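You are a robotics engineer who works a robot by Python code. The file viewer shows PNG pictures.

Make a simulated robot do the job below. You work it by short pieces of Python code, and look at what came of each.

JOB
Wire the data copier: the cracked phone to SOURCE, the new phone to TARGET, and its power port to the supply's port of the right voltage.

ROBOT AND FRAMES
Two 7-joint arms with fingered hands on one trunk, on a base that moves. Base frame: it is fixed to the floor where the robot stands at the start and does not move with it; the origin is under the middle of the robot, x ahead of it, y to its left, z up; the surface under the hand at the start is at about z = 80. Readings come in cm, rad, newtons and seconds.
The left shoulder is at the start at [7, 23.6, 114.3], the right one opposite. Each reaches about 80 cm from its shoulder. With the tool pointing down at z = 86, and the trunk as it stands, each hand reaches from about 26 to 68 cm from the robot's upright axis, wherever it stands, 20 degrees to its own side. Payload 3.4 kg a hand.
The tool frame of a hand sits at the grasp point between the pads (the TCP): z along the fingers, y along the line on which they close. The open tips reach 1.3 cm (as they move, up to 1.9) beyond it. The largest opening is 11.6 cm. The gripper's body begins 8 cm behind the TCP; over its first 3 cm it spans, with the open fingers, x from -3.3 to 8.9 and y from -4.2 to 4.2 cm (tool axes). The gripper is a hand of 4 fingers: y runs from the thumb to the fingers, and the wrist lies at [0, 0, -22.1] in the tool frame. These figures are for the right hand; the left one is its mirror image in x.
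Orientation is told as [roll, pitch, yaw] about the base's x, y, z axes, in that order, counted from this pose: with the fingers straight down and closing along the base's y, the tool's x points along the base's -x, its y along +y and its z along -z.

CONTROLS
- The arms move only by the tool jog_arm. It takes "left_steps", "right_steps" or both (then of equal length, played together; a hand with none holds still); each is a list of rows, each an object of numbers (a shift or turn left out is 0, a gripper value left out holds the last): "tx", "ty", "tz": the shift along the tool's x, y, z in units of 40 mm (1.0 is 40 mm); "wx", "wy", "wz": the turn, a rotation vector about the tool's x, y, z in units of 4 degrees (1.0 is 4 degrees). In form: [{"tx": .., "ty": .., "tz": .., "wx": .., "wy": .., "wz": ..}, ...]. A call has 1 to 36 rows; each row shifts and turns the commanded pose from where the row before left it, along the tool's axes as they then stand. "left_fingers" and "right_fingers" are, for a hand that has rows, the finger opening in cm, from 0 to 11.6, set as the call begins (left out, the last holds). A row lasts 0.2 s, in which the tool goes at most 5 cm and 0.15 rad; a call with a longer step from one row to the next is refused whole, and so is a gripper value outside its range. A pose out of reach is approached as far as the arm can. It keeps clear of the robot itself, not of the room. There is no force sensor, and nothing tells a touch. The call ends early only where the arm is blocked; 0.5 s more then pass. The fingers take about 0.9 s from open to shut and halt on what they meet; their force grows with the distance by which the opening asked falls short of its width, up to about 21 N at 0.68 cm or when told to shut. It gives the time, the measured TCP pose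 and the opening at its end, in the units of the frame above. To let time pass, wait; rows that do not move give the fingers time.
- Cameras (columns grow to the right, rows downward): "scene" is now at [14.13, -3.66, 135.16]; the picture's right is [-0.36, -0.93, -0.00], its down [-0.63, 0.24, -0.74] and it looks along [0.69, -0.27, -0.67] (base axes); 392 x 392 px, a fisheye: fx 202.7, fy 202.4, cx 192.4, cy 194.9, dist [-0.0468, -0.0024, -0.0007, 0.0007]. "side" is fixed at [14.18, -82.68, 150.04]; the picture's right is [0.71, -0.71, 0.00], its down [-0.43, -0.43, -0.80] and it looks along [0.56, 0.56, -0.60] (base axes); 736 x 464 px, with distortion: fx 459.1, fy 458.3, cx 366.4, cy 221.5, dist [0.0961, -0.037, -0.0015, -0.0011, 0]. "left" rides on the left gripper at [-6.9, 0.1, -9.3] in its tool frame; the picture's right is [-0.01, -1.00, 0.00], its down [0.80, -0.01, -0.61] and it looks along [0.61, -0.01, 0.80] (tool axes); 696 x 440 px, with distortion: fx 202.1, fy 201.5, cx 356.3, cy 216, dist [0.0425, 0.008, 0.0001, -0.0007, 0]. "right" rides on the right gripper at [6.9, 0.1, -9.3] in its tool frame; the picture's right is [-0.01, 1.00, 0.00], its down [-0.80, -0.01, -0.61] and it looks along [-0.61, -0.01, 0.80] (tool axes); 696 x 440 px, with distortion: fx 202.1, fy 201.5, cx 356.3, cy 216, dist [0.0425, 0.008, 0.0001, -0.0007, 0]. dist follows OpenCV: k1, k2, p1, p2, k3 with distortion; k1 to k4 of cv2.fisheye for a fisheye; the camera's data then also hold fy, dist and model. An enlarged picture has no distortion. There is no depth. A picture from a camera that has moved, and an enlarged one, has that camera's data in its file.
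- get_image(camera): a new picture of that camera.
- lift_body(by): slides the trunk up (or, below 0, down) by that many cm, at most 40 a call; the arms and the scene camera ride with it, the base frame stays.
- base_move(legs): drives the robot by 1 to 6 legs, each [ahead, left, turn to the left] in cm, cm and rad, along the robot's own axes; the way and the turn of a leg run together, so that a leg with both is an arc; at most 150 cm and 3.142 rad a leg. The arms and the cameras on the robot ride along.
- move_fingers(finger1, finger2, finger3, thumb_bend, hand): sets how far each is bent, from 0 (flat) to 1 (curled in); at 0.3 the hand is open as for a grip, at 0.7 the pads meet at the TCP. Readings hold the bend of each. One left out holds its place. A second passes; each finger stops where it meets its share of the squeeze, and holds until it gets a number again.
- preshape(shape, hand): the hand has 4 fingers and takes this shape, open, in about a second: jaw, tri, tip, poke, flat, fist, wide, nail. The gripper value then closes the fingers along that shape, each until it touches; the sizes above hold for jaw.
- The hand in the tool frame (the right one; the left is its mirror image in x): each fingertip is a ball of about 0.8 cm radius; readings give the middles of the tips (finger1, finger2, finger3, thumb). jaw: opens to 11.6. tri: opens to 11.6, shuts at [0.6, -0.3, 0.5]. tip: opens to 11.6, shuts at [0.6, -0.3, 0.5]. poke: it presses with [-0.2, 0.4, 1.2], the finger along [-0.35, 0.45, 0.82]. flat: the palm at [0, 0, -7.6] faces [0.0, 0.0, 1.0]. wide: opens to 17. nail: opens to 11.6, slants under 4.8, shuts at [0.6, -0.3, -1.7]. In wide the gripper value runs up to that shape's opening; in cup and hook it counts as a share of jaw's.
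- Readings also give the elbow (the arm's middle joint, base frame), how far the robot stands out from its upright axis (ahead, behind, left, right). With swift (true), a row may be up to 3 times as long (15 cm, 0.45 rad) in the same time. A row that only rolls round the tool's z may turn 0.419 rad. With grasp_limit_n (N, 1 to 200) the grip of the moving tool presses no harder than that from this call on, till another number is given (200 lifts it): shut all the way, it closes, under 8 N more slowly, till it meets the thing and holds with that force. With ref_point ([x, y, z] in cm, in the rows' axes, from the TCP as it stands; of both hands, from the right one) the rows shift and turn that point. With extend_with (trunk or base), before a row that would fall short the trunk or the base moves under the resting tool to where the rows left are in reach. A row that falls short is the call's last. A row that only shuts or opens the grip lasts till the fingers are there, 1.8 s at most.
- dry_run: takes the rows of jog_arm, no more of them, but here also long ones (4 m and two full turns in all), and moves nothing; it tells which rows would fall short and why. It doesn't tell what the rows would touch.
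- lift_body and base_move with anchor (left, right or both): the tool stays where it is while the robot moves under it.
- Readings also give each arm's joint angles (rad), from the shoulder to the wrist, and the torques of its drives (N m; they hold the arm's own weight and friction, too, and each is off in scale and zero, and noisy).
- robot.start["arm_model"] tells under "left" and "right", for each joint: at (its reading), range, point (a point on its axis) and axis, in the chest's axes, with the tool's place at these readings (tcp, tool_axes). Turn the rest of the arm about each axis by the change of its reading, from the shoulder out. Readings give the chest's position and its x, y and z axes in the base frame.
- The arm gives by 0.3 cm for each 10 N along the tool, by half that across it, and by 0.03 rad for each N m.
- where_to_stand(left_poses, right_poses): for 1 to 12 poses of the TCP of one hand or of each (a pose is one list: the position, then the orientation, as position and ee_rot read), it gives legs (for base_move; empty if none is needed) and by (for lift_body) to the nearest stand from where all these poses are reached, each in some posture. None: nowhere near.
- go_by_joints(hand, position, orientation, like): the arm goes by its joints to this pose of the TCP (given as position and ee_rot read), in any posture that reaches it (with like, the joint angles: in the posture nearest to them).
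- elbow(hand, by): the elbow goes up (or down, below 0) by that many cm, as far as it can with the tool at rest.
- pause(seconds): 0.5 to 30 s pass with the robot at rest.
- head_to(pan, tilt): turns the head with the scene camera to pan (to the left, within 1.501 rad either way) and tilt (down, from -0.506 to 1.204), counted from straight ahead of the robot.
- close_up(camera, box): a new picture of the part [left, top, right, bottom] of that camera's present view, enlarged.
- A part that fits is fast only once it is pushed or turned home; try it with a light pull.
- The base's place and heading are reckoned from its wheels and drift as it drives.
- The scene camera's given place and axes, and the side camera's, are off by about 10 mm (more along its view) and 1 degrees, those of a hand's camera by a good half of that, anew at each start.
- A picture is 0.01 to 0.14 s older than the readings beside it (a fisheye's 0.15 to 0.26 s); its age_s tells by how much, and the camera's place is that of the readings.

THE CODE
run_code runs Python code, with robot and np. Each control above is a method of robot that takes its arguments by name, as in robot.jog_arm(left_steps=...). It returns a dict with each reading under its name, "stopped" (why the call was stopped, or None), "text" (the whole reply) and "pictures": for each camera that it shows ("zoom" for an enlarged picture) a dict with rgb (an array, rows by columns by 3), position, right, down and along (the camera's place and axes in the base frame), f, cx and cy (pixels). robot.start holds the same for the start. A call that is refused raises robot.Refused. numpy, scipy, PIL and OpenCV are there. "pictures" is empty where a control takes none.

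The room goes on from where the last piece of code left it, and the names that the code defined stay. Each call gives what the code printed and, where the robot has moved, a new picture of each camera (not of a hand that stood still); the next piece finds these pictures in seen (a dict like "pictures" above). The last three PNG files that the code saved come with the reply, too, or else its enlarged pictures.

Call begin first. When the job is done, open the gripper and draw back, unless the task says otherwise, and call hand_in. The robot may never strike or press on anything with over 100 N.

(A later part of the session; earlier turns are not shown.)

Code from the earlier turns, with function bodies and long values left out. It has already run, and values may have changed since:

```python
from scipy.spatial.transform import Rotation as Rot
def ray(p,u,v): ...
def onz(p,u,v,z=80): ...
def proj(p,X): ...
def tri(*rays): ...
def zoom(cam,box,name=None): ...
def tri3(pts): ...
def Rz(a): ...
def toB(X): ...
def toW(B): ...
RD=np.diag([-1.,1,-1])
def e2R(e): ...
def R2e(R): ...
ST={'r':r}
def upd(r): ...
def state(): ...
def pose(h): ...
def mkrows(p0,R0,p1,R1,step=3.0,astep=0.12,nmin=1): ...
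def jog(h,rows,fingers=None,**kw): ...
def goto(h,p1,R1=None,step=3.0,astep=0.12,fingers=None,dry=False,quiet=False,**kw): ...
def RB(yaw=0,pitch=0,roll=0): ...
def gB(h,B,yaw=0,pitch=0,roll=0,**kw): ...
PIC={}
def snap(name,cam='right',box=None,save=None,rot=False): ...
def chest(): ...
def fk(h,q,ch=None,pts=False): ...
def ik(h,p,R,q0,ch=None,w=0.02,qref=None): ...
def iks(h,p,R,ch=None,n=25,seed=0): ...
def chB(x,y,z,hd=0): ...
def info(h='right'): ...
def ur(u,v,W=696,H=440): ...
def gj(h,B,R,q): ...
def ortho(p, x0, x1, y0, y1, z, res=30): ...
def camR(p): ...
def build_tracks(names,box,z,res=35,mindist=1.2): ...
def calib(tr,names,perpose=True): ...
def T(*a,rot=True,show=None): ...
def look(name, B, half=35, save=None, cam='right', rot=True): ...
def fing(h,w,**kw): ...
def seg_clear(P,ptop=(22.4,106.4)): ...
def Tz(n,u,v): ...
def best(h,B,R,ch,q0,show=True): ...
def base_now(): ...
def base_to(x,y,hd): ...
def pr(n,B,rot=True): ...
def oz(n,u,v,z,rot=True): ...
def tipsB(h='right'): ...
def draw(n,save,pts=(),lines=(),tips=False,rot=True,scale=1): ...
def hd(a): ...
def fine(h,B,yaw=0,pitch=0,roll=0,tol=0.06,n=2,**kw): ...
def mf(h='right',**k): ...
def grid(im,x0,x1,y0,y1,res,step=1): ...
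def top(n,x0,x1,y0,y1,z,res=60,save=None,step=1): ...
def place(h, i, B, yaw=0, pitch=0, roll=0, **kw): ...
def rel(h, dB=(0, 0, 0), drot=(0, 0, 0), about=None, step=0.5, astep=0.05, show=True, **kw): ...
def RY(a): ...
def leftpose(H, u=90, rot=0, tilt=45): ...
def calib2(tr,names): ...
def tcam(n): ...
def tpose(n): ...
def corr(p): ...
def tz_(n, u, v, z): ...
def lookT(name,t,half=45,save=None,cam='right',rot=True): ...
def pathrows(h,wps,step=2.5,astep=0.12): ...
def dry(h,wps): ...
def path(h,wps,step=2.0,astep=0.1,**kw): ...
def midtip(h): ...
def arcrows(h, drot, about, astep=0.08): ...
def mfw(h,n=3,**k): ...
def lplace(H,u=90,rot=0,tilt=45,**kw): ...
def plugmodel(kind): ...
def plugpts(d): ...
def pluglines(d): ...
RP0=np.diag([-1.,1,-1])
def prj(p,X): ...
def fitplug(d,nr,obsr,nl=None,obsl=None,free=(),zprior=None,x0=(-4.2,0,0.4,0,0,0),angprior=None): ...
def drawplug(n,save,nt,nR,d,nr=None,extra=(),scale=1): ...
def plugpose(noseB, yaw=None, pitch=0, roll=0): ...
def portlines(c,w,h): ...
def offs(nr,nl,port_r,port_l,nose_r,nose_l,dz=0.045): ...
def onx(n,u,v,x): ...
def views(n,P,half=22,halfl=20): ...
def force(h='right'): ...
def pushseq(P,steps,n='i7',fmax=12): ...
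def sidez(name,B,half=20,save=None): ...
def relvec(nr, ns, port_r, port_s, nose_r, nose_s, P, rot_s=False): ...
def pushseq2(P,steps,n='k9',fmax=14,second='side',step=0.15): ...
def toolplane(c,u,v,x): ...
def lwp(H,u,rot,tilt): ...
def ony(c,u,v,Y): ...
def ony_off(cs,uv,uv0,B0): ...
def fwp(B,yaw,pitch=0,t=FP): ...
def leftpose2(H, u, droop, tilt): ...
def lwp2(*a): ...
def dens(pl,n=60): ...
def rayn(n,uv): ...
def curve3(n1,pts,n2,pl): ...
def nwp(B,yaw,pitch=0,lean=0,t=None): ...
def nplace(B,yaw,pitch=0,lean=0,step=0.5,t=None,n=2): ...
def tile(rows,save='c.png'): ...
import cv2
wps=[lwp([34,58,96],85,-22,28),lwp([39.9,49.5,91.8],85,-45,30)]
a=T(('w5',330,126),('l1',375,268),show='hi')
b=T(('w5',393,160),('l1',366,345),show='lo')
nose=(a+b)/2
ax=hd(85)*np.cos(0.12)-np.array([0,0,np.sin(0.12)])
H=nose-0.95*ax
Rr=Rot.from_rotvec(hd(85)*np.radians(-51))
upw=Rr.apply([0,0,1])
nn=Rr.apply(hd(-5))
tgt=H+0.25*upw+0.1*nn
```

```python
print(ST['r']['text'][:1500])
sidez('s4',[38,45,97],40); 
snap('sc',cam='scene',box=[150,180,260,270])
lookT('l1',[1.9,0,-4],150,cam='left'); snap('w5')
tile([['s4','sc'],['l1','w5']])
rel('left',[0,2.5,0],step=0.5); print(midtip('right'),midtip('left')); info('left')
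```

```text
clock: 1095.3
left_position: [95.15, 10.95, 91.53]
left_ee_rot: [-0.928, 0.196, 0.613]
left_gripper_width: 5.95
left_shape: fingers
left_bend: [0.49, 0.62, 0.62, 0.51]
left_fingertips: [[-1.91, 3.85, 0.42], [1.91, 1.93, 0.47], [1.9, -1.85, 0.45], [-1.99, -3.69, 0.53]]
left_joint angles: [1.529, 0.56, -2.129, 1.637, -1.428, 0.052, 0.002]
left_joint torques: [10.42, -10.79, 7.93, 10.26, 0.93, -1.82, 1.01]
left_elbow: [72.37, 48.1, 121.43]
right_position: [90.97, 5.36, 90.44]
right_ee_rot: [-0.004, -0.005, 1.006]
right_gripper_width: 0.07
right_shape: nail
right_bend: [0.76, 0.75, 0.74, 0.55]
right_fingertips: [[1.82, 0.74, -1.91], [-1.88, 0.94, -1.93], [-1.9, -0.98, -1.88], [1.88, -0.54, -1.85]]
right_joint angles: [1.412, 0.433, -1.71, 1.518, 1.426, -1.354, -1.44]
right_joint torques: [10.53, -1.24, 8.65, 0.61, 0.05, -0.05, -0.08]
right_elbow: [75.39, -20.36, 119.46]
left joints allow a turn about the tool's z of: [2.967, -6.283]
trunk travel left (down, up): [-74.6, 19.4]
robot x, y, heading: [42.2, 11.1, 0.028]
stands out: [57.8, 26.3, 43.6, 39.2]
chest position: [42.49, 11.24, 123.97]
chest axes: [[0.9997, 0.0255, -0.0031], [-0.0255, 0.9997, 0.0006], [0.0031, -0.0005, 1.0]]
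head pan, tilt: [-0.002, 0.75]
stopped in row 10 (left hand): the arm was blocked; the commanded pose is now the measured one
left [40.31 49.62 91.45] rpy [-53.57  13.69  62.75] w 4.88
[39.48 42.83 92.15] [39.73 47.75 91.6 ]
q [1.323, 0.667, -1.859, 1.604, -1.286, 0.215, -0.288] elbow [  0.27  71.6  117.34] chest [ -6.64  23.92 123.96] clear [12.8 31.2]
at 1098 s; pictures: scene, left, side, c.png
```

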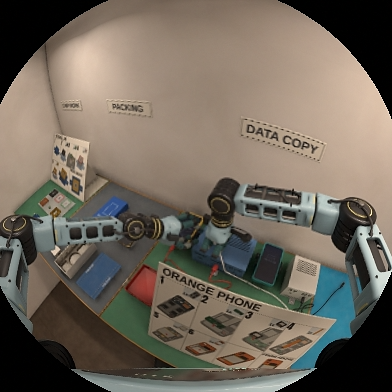

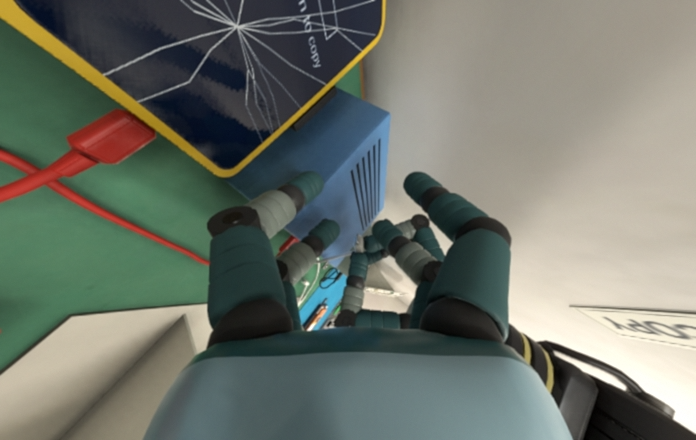

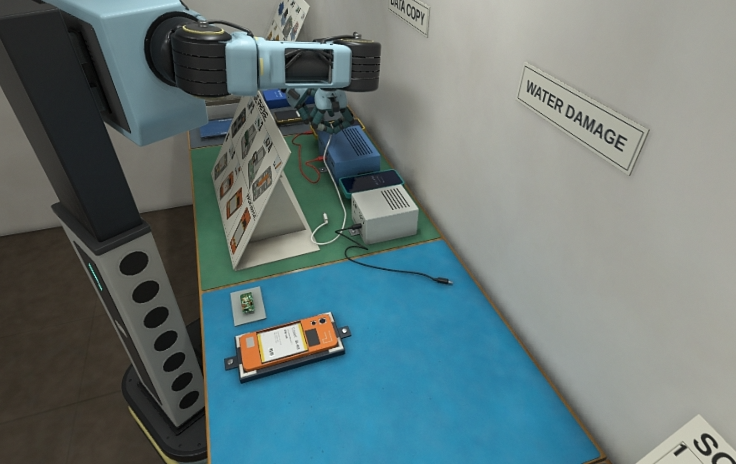

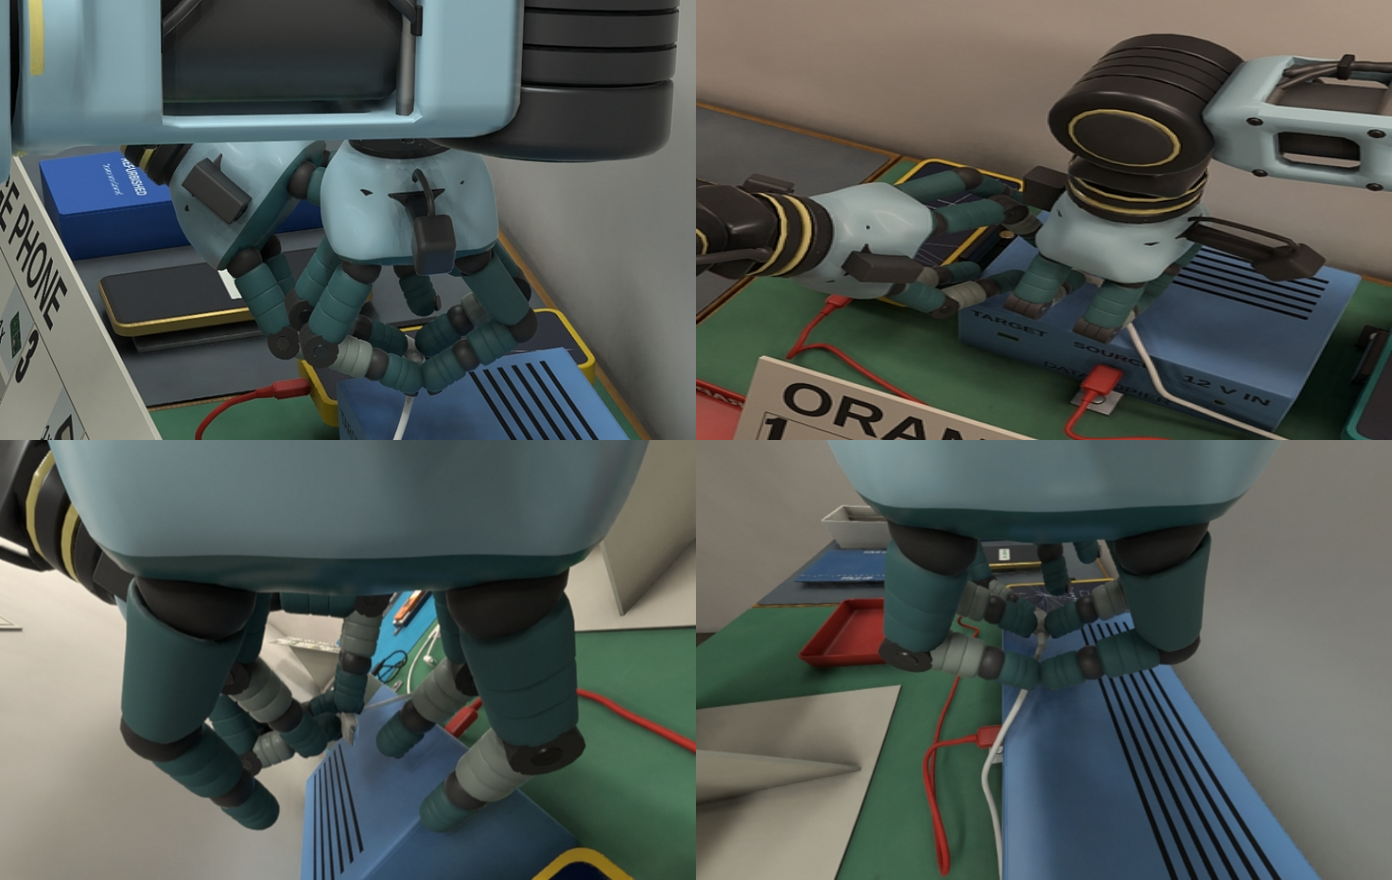

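```python
print(ST['r']['left_bend']); print(tipsB('left'))
R=Rot.from_euler('xyz',[-0.928,0.196,0.613]).as_matrix()@RD
print('at block',toB(np.array([95.15,10.95,91.53])+R@np.array([-1.91,3.85,0.42])))
rel('left',[0,0.5,3.5],step=0.7); rel('right',[0,0,3.2],step=0.5)
mfw('left',finger1=0.58,thumb_bend=0.52,finger2=0.63,finger3=0.63)
lplace([39.9,48.0,94.5],85,-51,30,step=0.7); info('left'); print(tipsB('left'))
lookT('w5',[-2.8,0,-1.2],30); look('l1',midtip('right')+[0,1.3,-0.6],22,cam='left')
tile([['w5','l1']]); print(midtip('right'),ST['r']['right_fingertips'])
```

```text
[0.57, 0.62, 0.62, 0.51]
[[39.9  51.27 88.64]
 [38.58 47.93 90.12]
 [40.89 47.56 93.09]
 [43.81 50.7  93.56]]
at block [39.32 49.52 87.89]
left [40.24 50.05 95.03] rpy [-53.57  13.58  62.75] w 4.88
right [39.4  41.07 93.68] rpy [-0.23 -0.17 84.75] w 0.01
[0.57, 0.63, 0.63, 0.52] [[-1.98, 2.72, 0.51], [1.89, 1.85, 0.43], [1.91, -1.76, 0.48], [-1.92, -3.44, 0.49]]
left mid [39.84 47.97 94.54]
q [1.257, 0.707, -1.7, 1.599, -1.131, 0.351, -0.44] elbow [ -1.04  71.67 116.47] chest [ -6.65  23.96 123.96] clear [14.2 31.8]
[[39.99 51.31 91.22]
 [38.7  48.09 93.15]
 [40.98 47.85 95.93]
 [43.81 50.92 96.04]]
[39.6  42.93 95.55] [[1.82, 0.74, -1.91], [-1.88, 0.94, -1.93], [-1.84, -1.03, -1.81], [1.88, -0.54, -1.85]]
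at 1104 s; pictures: scene, right, left, side, c.png
```

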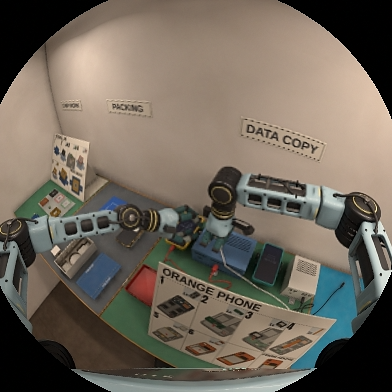

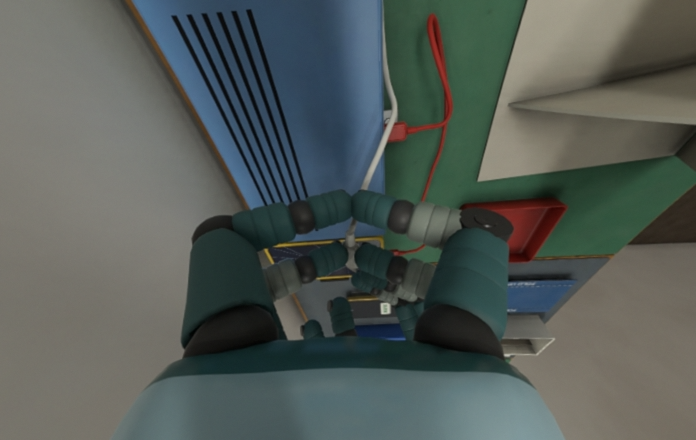

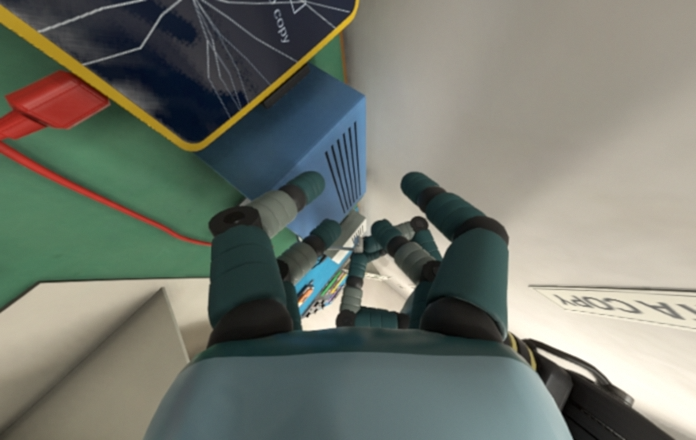

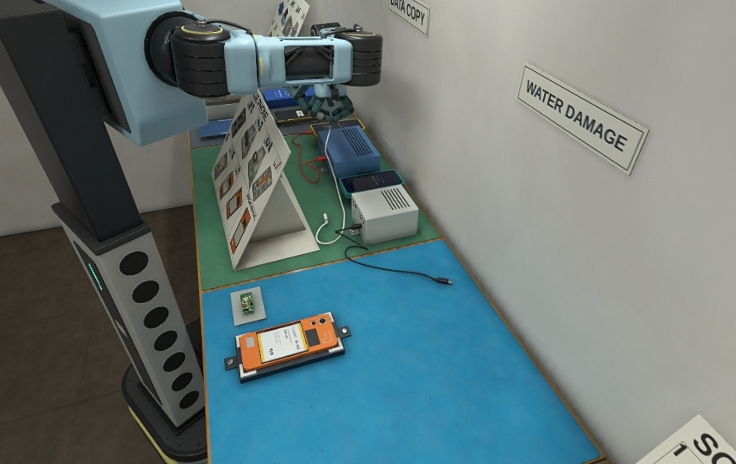

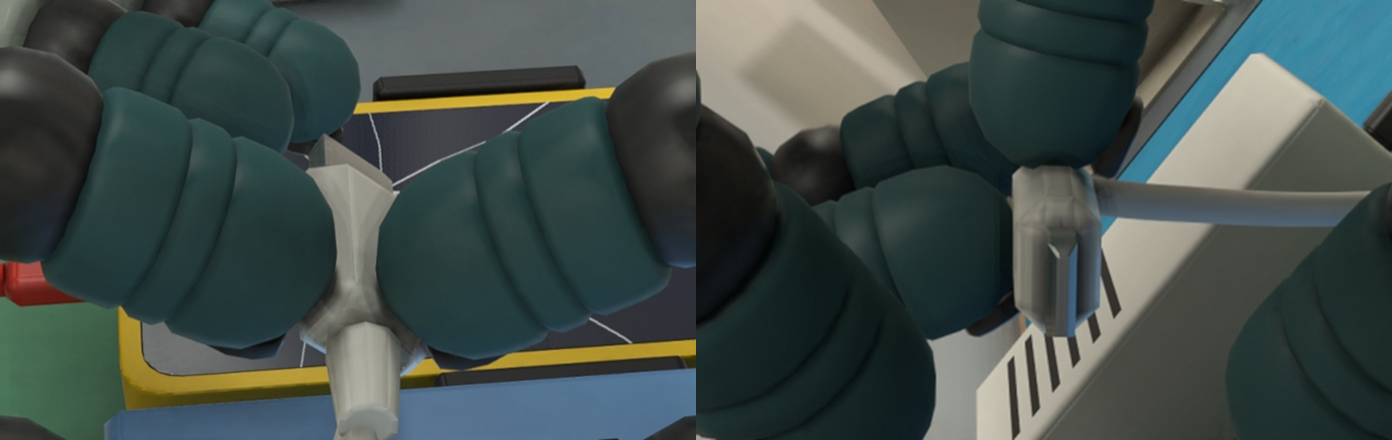

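```python
a=T(('w5',325,134),('l1',367,258),show='hi'); b=T(('w5',391,180),('l1',367,337),show='lo'); nose=(a+b)/2; print(nose,a-b, nose-midtip('right'))
H=nose-0.95*ax; tgt=H+0.2*upw+0.05*nn; print(tgt)
lplace(tgt+1.3*ax,85,-51,30,step=0.5)
lookT('w5',[-3.0,0,-1.2],36); lookT('l1',[1.9,0,0.45],36,cam='left')
print(midtip('right'))
lplace(tgt+0.45*ax,85,-51,30,step=0.2)
lookT('w6',[-3.0,0,-1.2],36); lookT('l2',[1.9,0,0.45],36,cam='left')
tile([['w5','l1'],['w6','l2']]); print(ST['r']['right_fingertips'],ST['r']['left_fingertips']); print(tipsB('left')[1:3],tipsB('right')[1:3])
```

```text
hi [39.6  45.27 94.75] [0.02 0.02]
lo [40.19 45.07 94.3 ] [0.02 0.02]
[39.9  45.17 94.53] [-0.59  0.2   0.45] [ 0.3   2.24 -1.02]
[39.69 44.24 94.81]
left mid [39.77 45.59 94.54]
[39.6  42.9  95.55]
left mid [39.6  44.71 94.74]
[[1.82, 0.74, -1.91], [-1.88, 0.94, -1.93], [-1.84, -1.03, -1.81], [1.88, -0.54, -1.85]] [[-1.98, 2.72, 0.51], [1.89, 1.85, 0.43], [1.91, -1.76, 0.48], [-1.92, -3.44, 0.49]]
[[38.46 44.82 93.35]
 [40.75 44.6  96.13]] [[38.62 43.02 95.6 ]
 [40.57 42.8  95.49]]
at 1108 s; pictures: scene, left, side, c.png
```

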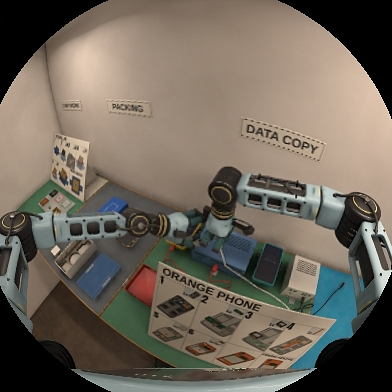

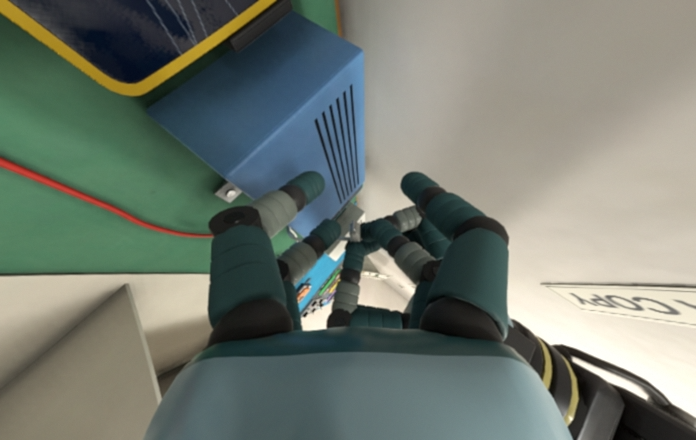

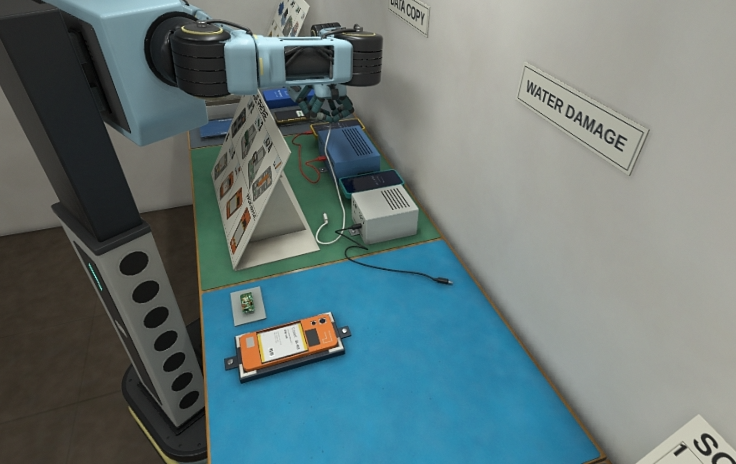

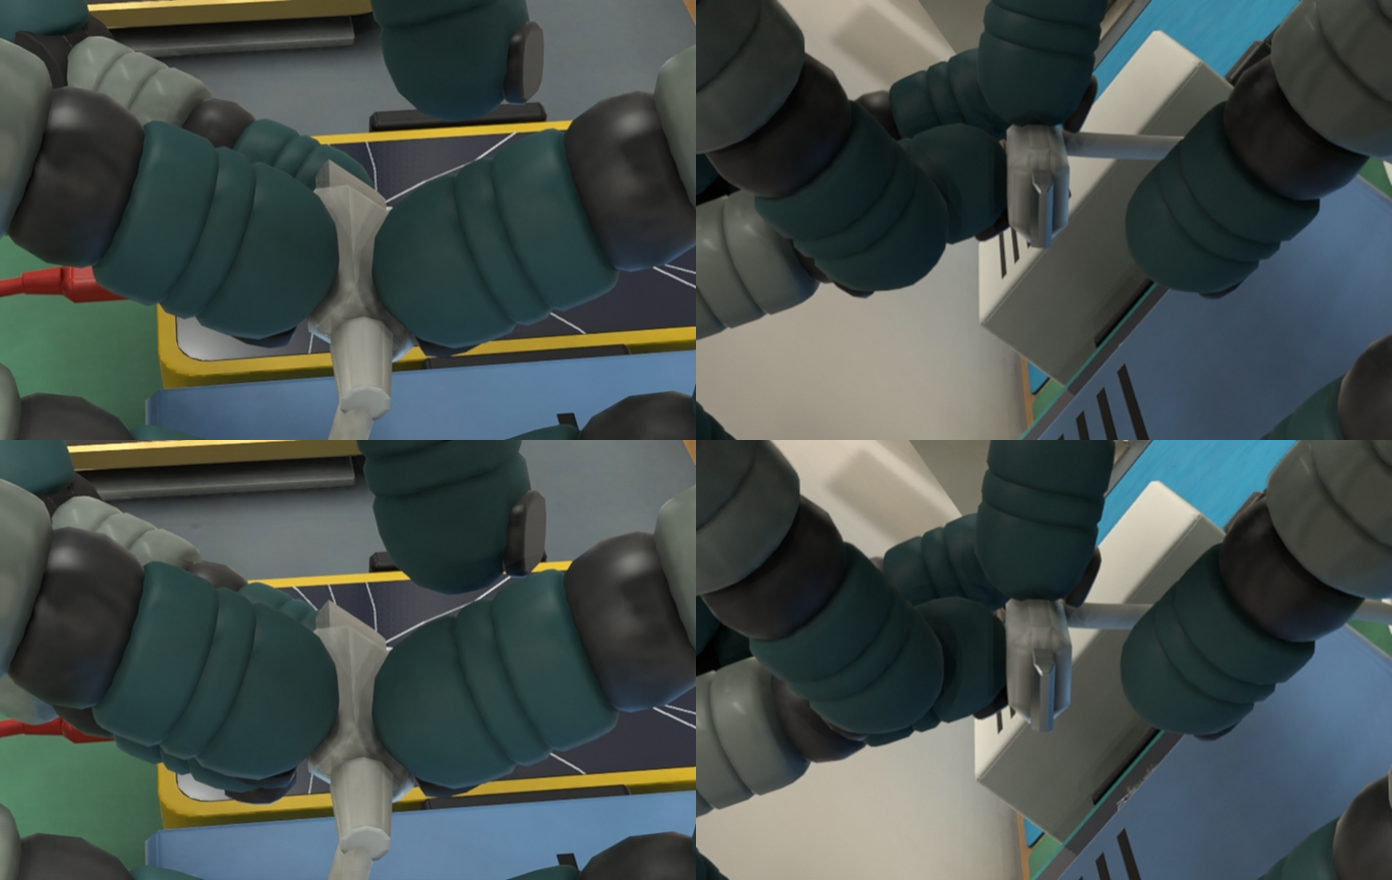

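```python
lookT('w6',[-3.4,0,-1.8],30); lookT('l2',[1.9,0,0.45],28,cam='left')
ims=[]
for n in('w6','l2'):
    im=np.ascontiguousarray(PIC[n]['rgb'][::-1,::-1]); p=corr(PIC[n]); Hh,Ww=im.shape[:2]
    for h,c in(('left',(255,255,0)),('right',(255,0,0))):
        for B in tipsB(h)[1:3]:
            uv=proj(p,toW(B))[0]; d=np.linalg.norm(toW(B)-np.array(p['position'])); uv=(Ww-1-uv[0],Hh-1-uv[1])
            cv2.circle(im,(int(uv[0]),int(uv[1])),int(0.8*p['f']/d),c,1)
    ims.append(im)
tile([ims])
```

```text
at 1108 s; pictures: c.png
```

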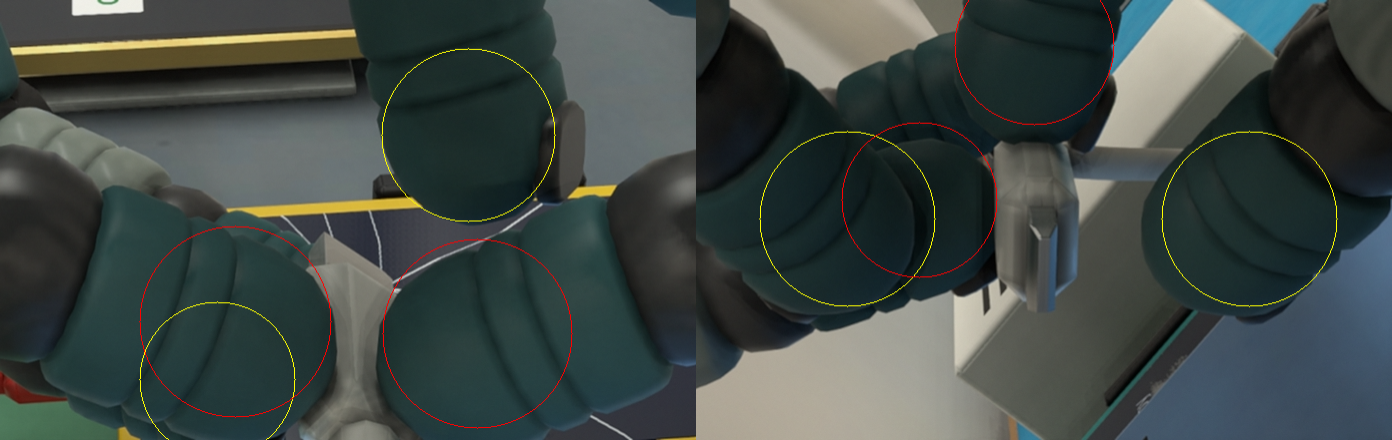

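```python
m0=midtip('left'); t1=m0-0.5*ax+0.1*upw; print(t1)
rel('left',t1-m0,step=0.12); print(midtip('left')-t1)
if np.linalg.norm(midtip('left')-t1)>0.1: rel('left',t1-midtip('left'),step=0.1); print(midtip('left')-t1)
def circ(n):
    im=np.ascontiguousarray(PIC[n]['rgb'][::-1,::-1]); p=corr(PIC[n]); Hh,Ww=im.shape[:2]
    for h,c in(('left',(255,255,0)),('right',(255,0,0))):
        for B in tipsB(h)[1:3]:
            uv=proj(p,toW(B))[0]; d=np.linalg.norm(toW(B)-np.array(p['position'])); uv=(Ww-1-uv[0],Hh-1-uv[1])
            cv2.circle(im,(int(uv[0]),int(uv[1])),int(0.8*p['f']/d),c,1)
    return im
lookT('w6',[-3.2,0,-1.5],34); lookT('l2',[1.9,0,0.45],28,cam='left')
tile([['w6','l2']]); print(tipsB('left')[1:3],tipsB('right')[1:3],ST['r']['right_fingertips'])
```

```text
[39.48 44.22 94.86]
left [40.   46.   94.61] rpy [-55.06  18.22  61.09] w 4.66
[-0.1  -0.05  0.06]
left [40.13 46.06 94.55] rpy [-55.06  18.22  61.09] w 4.66
[ 0.04  0.01 -0.  ]
[[38.38 44.35 93.47]
 [40.66 44.11 96.26]] [[38.59 43.   95.5 ]
 [40.55 42.78 95.39]] [[1.82, 0.74, -1.91], [-1.88, 0.94, -1.93], [-1.84, -1.03, -1.81], [1.88, -0.54, -1.85]]
at 1111 s; pictures: scene, left, side, c.png
```

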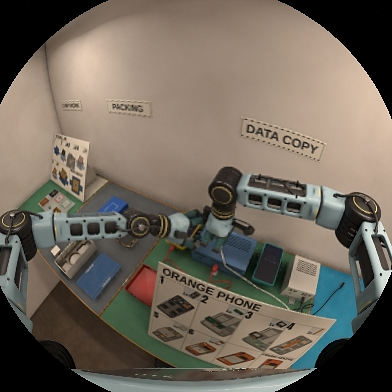

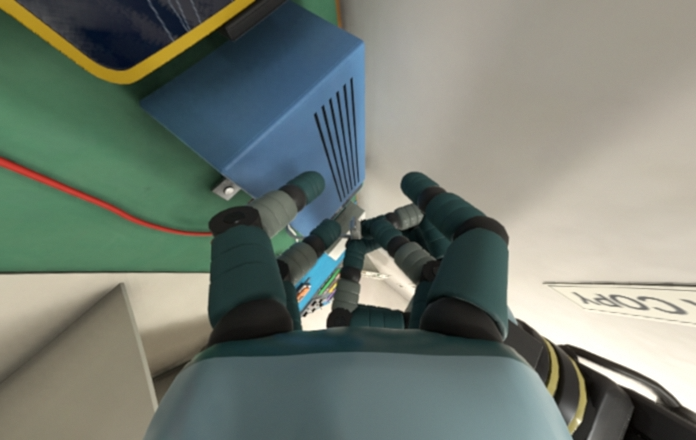

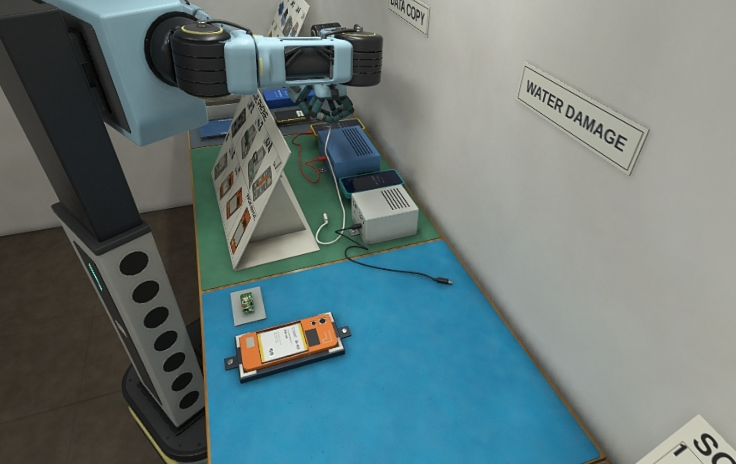

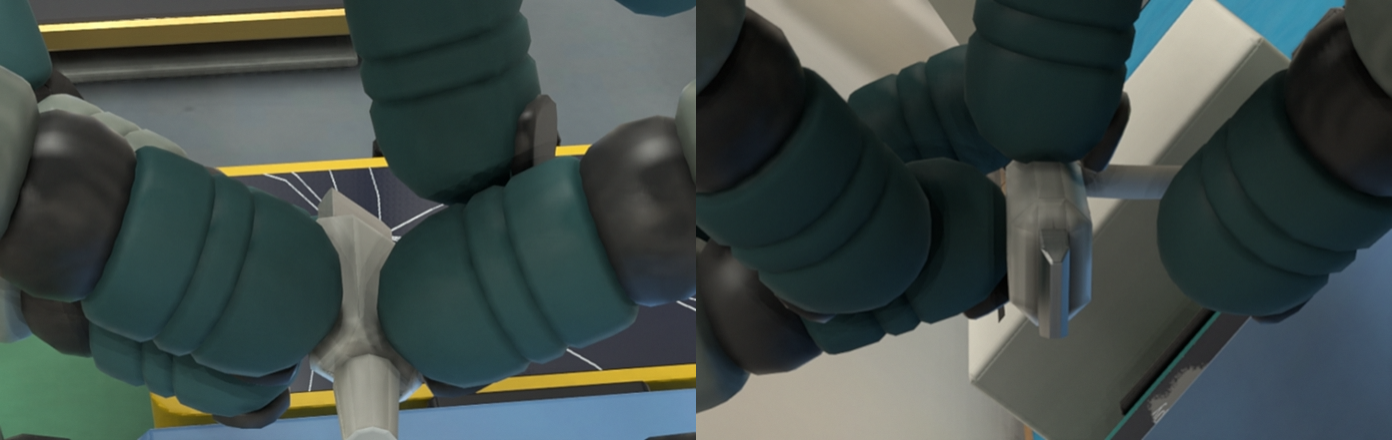

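```python
mfw('left',finger2=0.675,finger3=0.675)
lookT('w5',[-3.2,0,-1.5],34); lookT('l1',[1.9,0,0.45],28,cam='left'); print(ST['r']['right_fingertips'])
mfw('left',finger2=0.76,finger3=0.76)
lookT('w6',[-3.2,0,-1.5],34); lookT('l2',[1.9,0,0.45],28,cam='left')
tile([['w5','l1'],['w6','l2']]); print(tipsB('left')[1:3],tipsB('right')[1:3],ST['r']['right_fingertips'])
```

```text
[0.57, 0.67, 0.65, 0.52] [[-1.98, 2.72, 0.51], [1.86, 1.3, 0.51], [1.86, -1.6, 0.55], [-1.92, -3.44, 0.49]]
[[1.82, 0.74, -1.91], [-1.88, 0.94, -1.93], [-1.94, -1.01, -1.72], [1.88, -0.54, -1.85]]
[0.57, 0.7, 0.68, 0.52] [[-1.98, 2.72, 0.51], [1.86, 0.81, 0.26], [1.94, -1.05, 0.44], [-1.92, -3.44, 0.49]]
[[38.97 44.6  94.4 ]
 [40.21 44.34 95.77]] [[38.69 43.   95.56]
 [40.55 42.87 95.3 ]] [[1.82, 0.74, -1.91], [-1.9, 0.85, -1.99], [-1.94, -1.01, -1.72], [1.88, -0.54, -1.85]]
at 1114 s; pictures: scene, side, c.png
```

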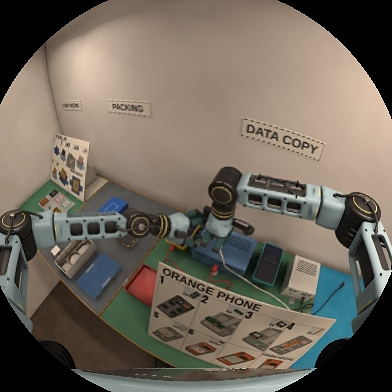

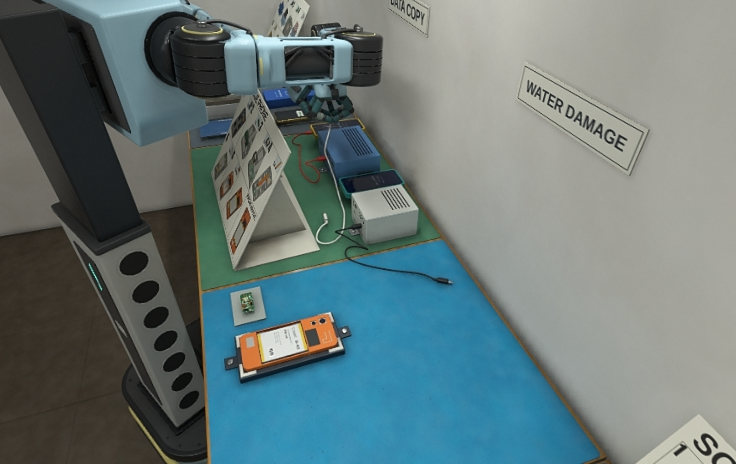

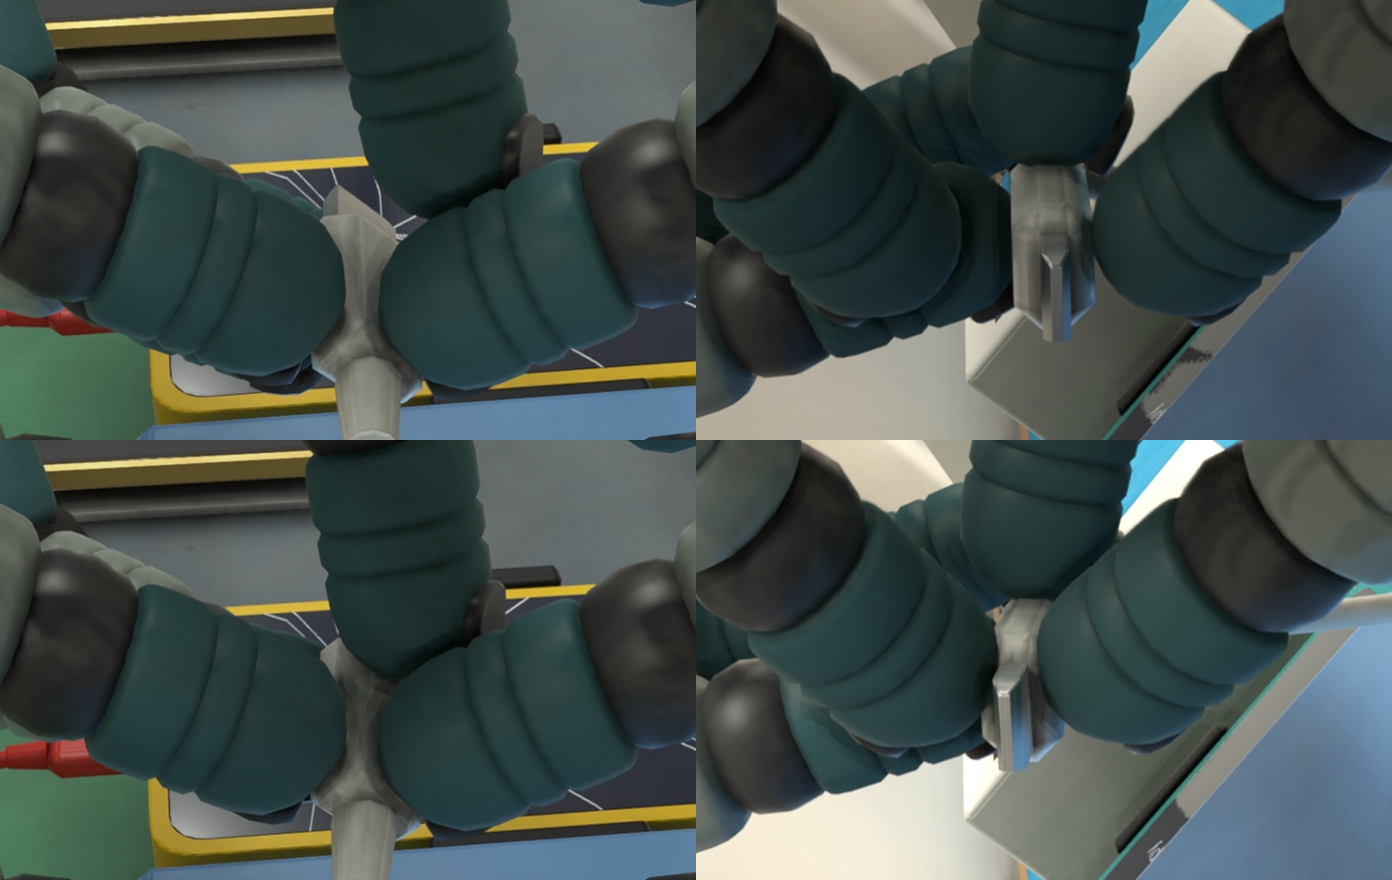

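```python
fing('right',1.4); print(ST['r']['left_fingertips'])
lookT('w5',[-3.2,0,-1.5],34); lookT('l1',[1.9,0,0.45],28,cam='left')
fing('right',2.6); print(ST['r']['left_fingertips'])
lookT('w6',[-3.2,0,-1.5],34); lookT('l2',[1.9,0,0.45],28,cam='left')
tile([['w5','l1'],['w6','l2']])
```

```text
nail w 1.4 bend [0.71, 0.7, 0.7, 0.48] tips [[1.89, 1.46, -1.69], [-1.93, 1.62, -1.62], [-1.82, -1.6, -1.68], [1.92, -1.56, -1.73]]
[[-1.98, 2.72, 0.51], [1.86, 0.81, 0.26], [1.94, -1.05, 0.44], [-1.92, -3.44, 0.49]]
nail w 2.57 bend [0.66, 0.65, 0.65, 0.48] tips [[1.89, 2.09, -1.83], [-1.79, 2.12, -1.67], [-1.97, -2.05, -1.86], [1.85, -2.12, -1.66]]
[[-1.98, 2.72, 0.51], [1.86, 0.81, 0.26], [1.94, -1.05, 0.44], [-1.92, -3.44, 0.49]]
at 1116 s; pictures: scene, right, side, c.png
```

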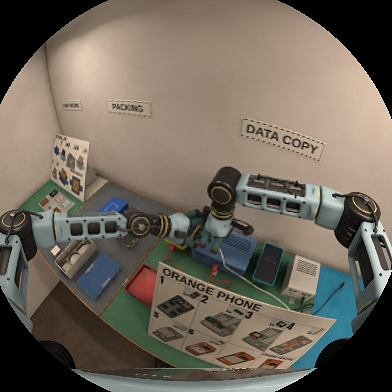

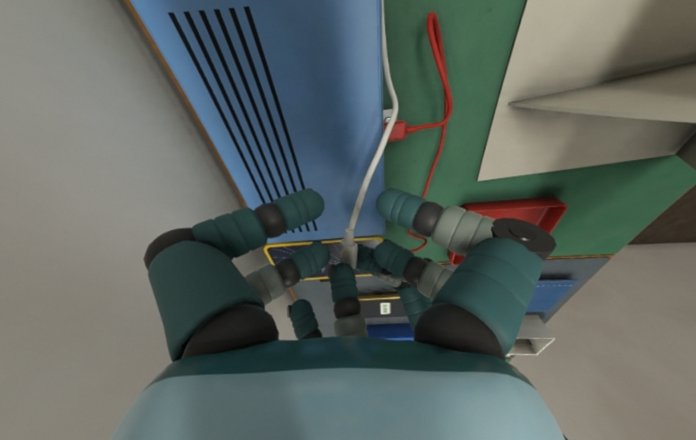

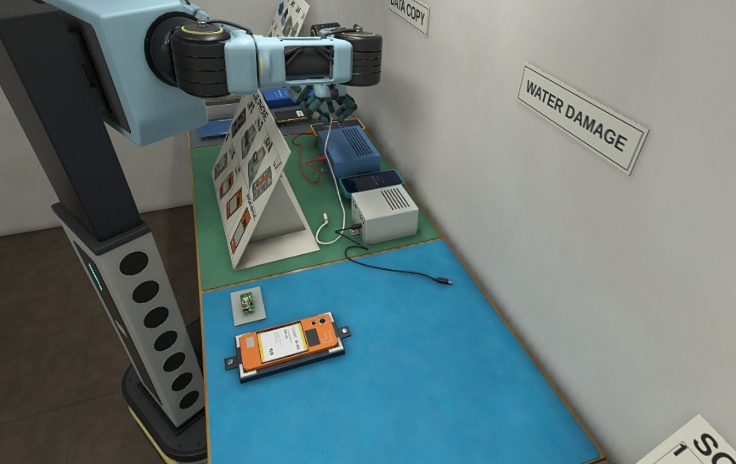

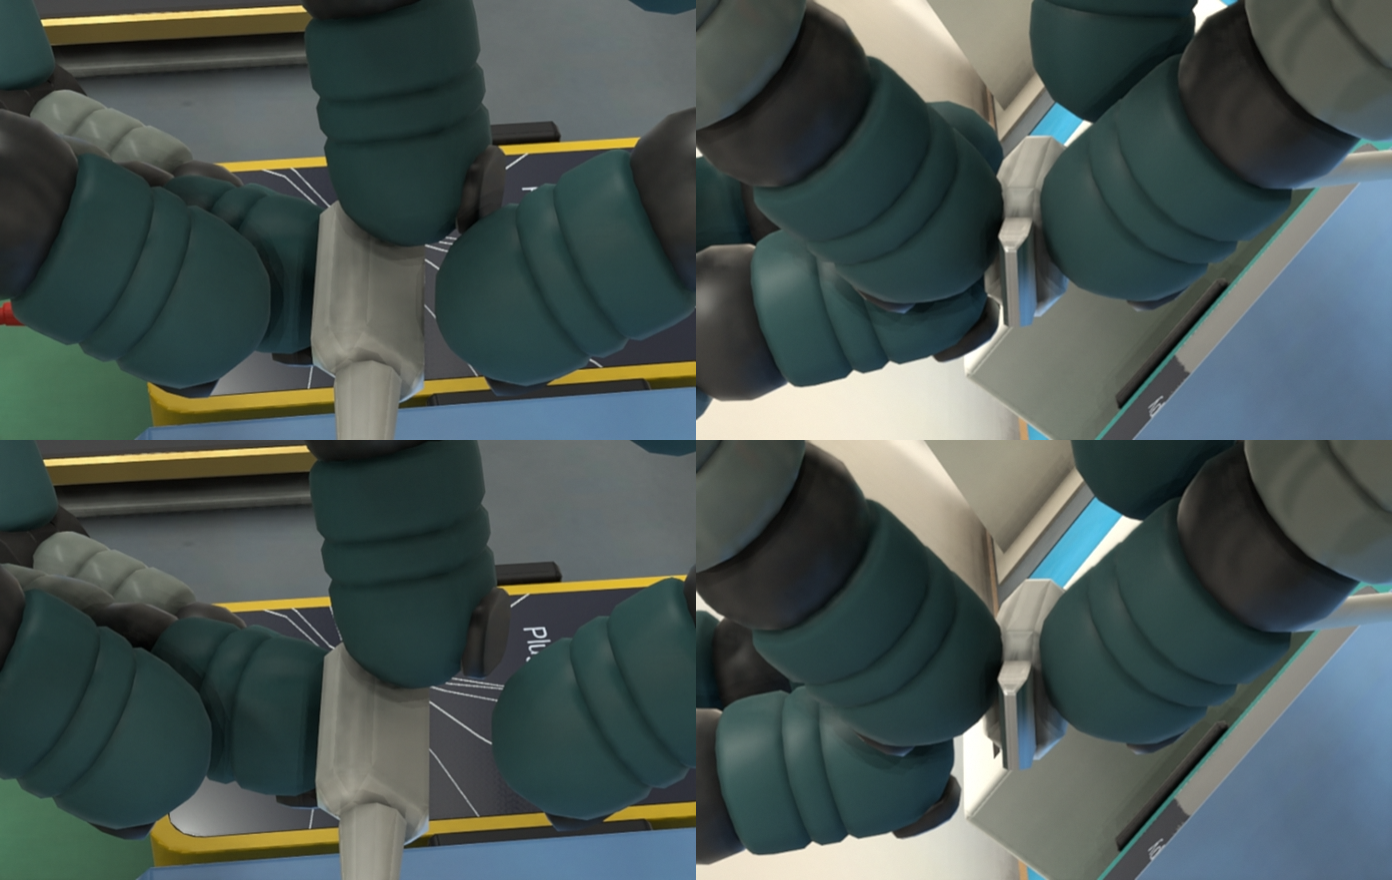

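```python
rel('right',[0,-2.5,2.0],step=0.5); rel('right',[0,-5,4.0],step=1.5)
upd(robot.preshape(shape='tip',hand='right')); fing('right',2.0,grasp_limit_n=9)
q=ST['r']['left_joint angles']; print(q)
for rot_,Hh in((-60,[39.3,45,96]),(-70,[39,45.5,97]),(-80,[39,45.5,97]),(-90,[39,45.5,97])):
    p,R=leftpose(Hh,85,rot_,30); q,e=ik('left',p,R,q); P=fk('left',q,pts=True)[2]; print(np.round(q,2),round(e,2),seg_clear(P),toB(P[3]),toB(P[5]))
dry('left',[lwp([39.3,45,96],85,-60,30),lwp([39,45.5,97],85,-75,30),lwp([39,45.5,97],85,-90,30)])
look('w5',midtip('left'),30); lookT('l1',[1.9,0,0.45],28,cam='left'); tile([['w5','l1']])
```

```text
right [39.4  38.57 95.49] rpy [-0.23 -0.17 84.75] w 2.6
right [39.42 33.63 99.49] rpy [-0.23 -0.23 84.93] w 2.6
tip w 1.91 bend [0.63, 0.63, 0.63, 0.63] tips [[1.84, 1.8, 0.54], [-1.83, 1.79, 0.46], [-1.95, -1.85, 0.53], [1.86, -1.78, 0.56]]
[1.365, 0.644, -1.854, 1.662, -1.257, 0.225, -0.213]
[ 1.19  0.72 -1.67  1.69 -1.22  0.18 -0.46] 0.0 [11.1 31.8] [ -1.51  71.82 115.45] [ 24.37  59.3  105.3 ]
[ 0.87  0.75 -1.34  1.71 -1.13  0.21 -0.85] 0.0 [11.6 32.3] [ -4.9   70.72 110.49] [ 22.7   59.92 103.37]
[ 0.53  0.64 -0.98  1.66 -1.    0.32 -1.3 ] 0.0 [12.7 32. ] [ -7.43  67.   104.88] [ 21.87  59.99 100.23]
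[ 0.33  0.48 -0.73  1.57 -0.89  0.48 -1.69] 0.0 [14.5 31.4] [ -8.53  62.47 101.08] [21.59 60.01 97.  ]
every row is in reach
at 1123 s; pictures: scene, right, side, c.png
```

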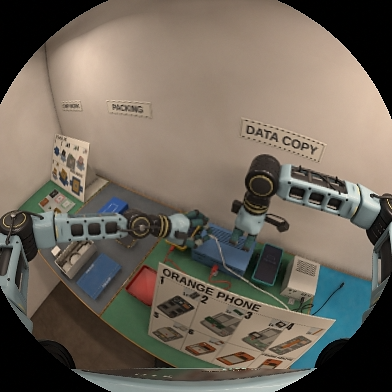

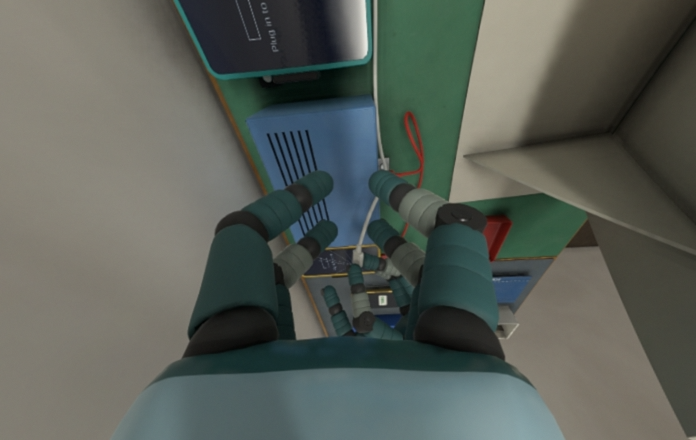

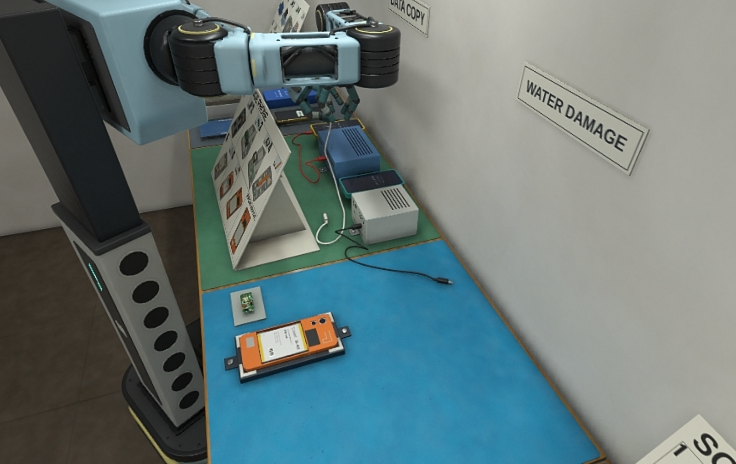

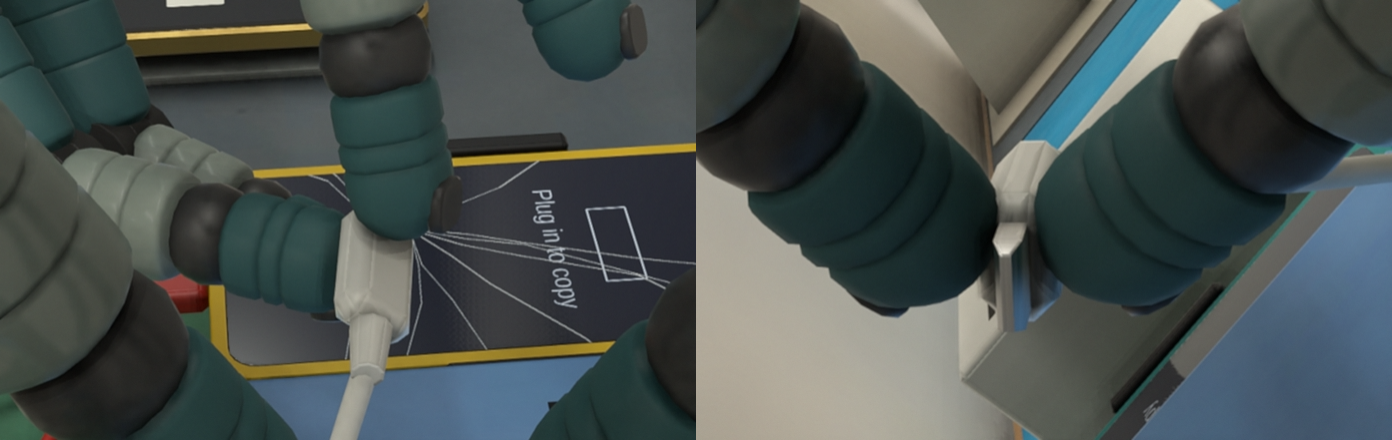

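```python
rel('right',[0,-1,1.5],step=1)
path('left',[lwp([39.3,45,96.5],85,-58,30),lwp([39,45.5,97],85,-74,30),lwp([39,45.5,97],85,-90,30)],step=0.8,astep=0.04)
print(midtip('left'),ST['r']['left_fingertips'])
path('right',[fwp([38.7,39.5,98.2],86)],step=1)
look('w5',midtip('left')+[0,-1,0],26); lookT('l1',[1.9,0,0.45],28,cam='left'); tile([['w5','l1']])
top('w5',36.5,41.5,41,47,97.3,res=90,save='b.png')
```

```text
right [ 39.34  32.48 101.06] rpy [-0.34 -0.11 84.75] w 1.9
left [39.8  47.31 96.86] rpy [-90.07  -0.06  54.5 ] | []
q [0.328, 0.489, -0.73, 1.569, -0.883, 0.494, -1.698] elbow [ -8.56  62.43 101.31] chest [ -6.64  23.8  124.23] clear [14.5 31.5]
[38.98 45.56 96.98] [[-1.98, 2.72, 0.51], [1.86, 0.81, 0.26], [1.94, -1.05, 0.44], [-1.92, -3.44, 0.49]]
right [38.56 37.75 98.66] rpy [-0.11  0.17 85.9 ] | []
q [1.522, 0.572, -1.614, 1.726, 1.517, -1.511, -1.414] elbow [ 37.99   7.31 123.05] chest [ -6.68  23.96 124.23] clear [22.5 17.3]
at 1129 s; pictures: scene, right, left, side, c.png, b.png
```

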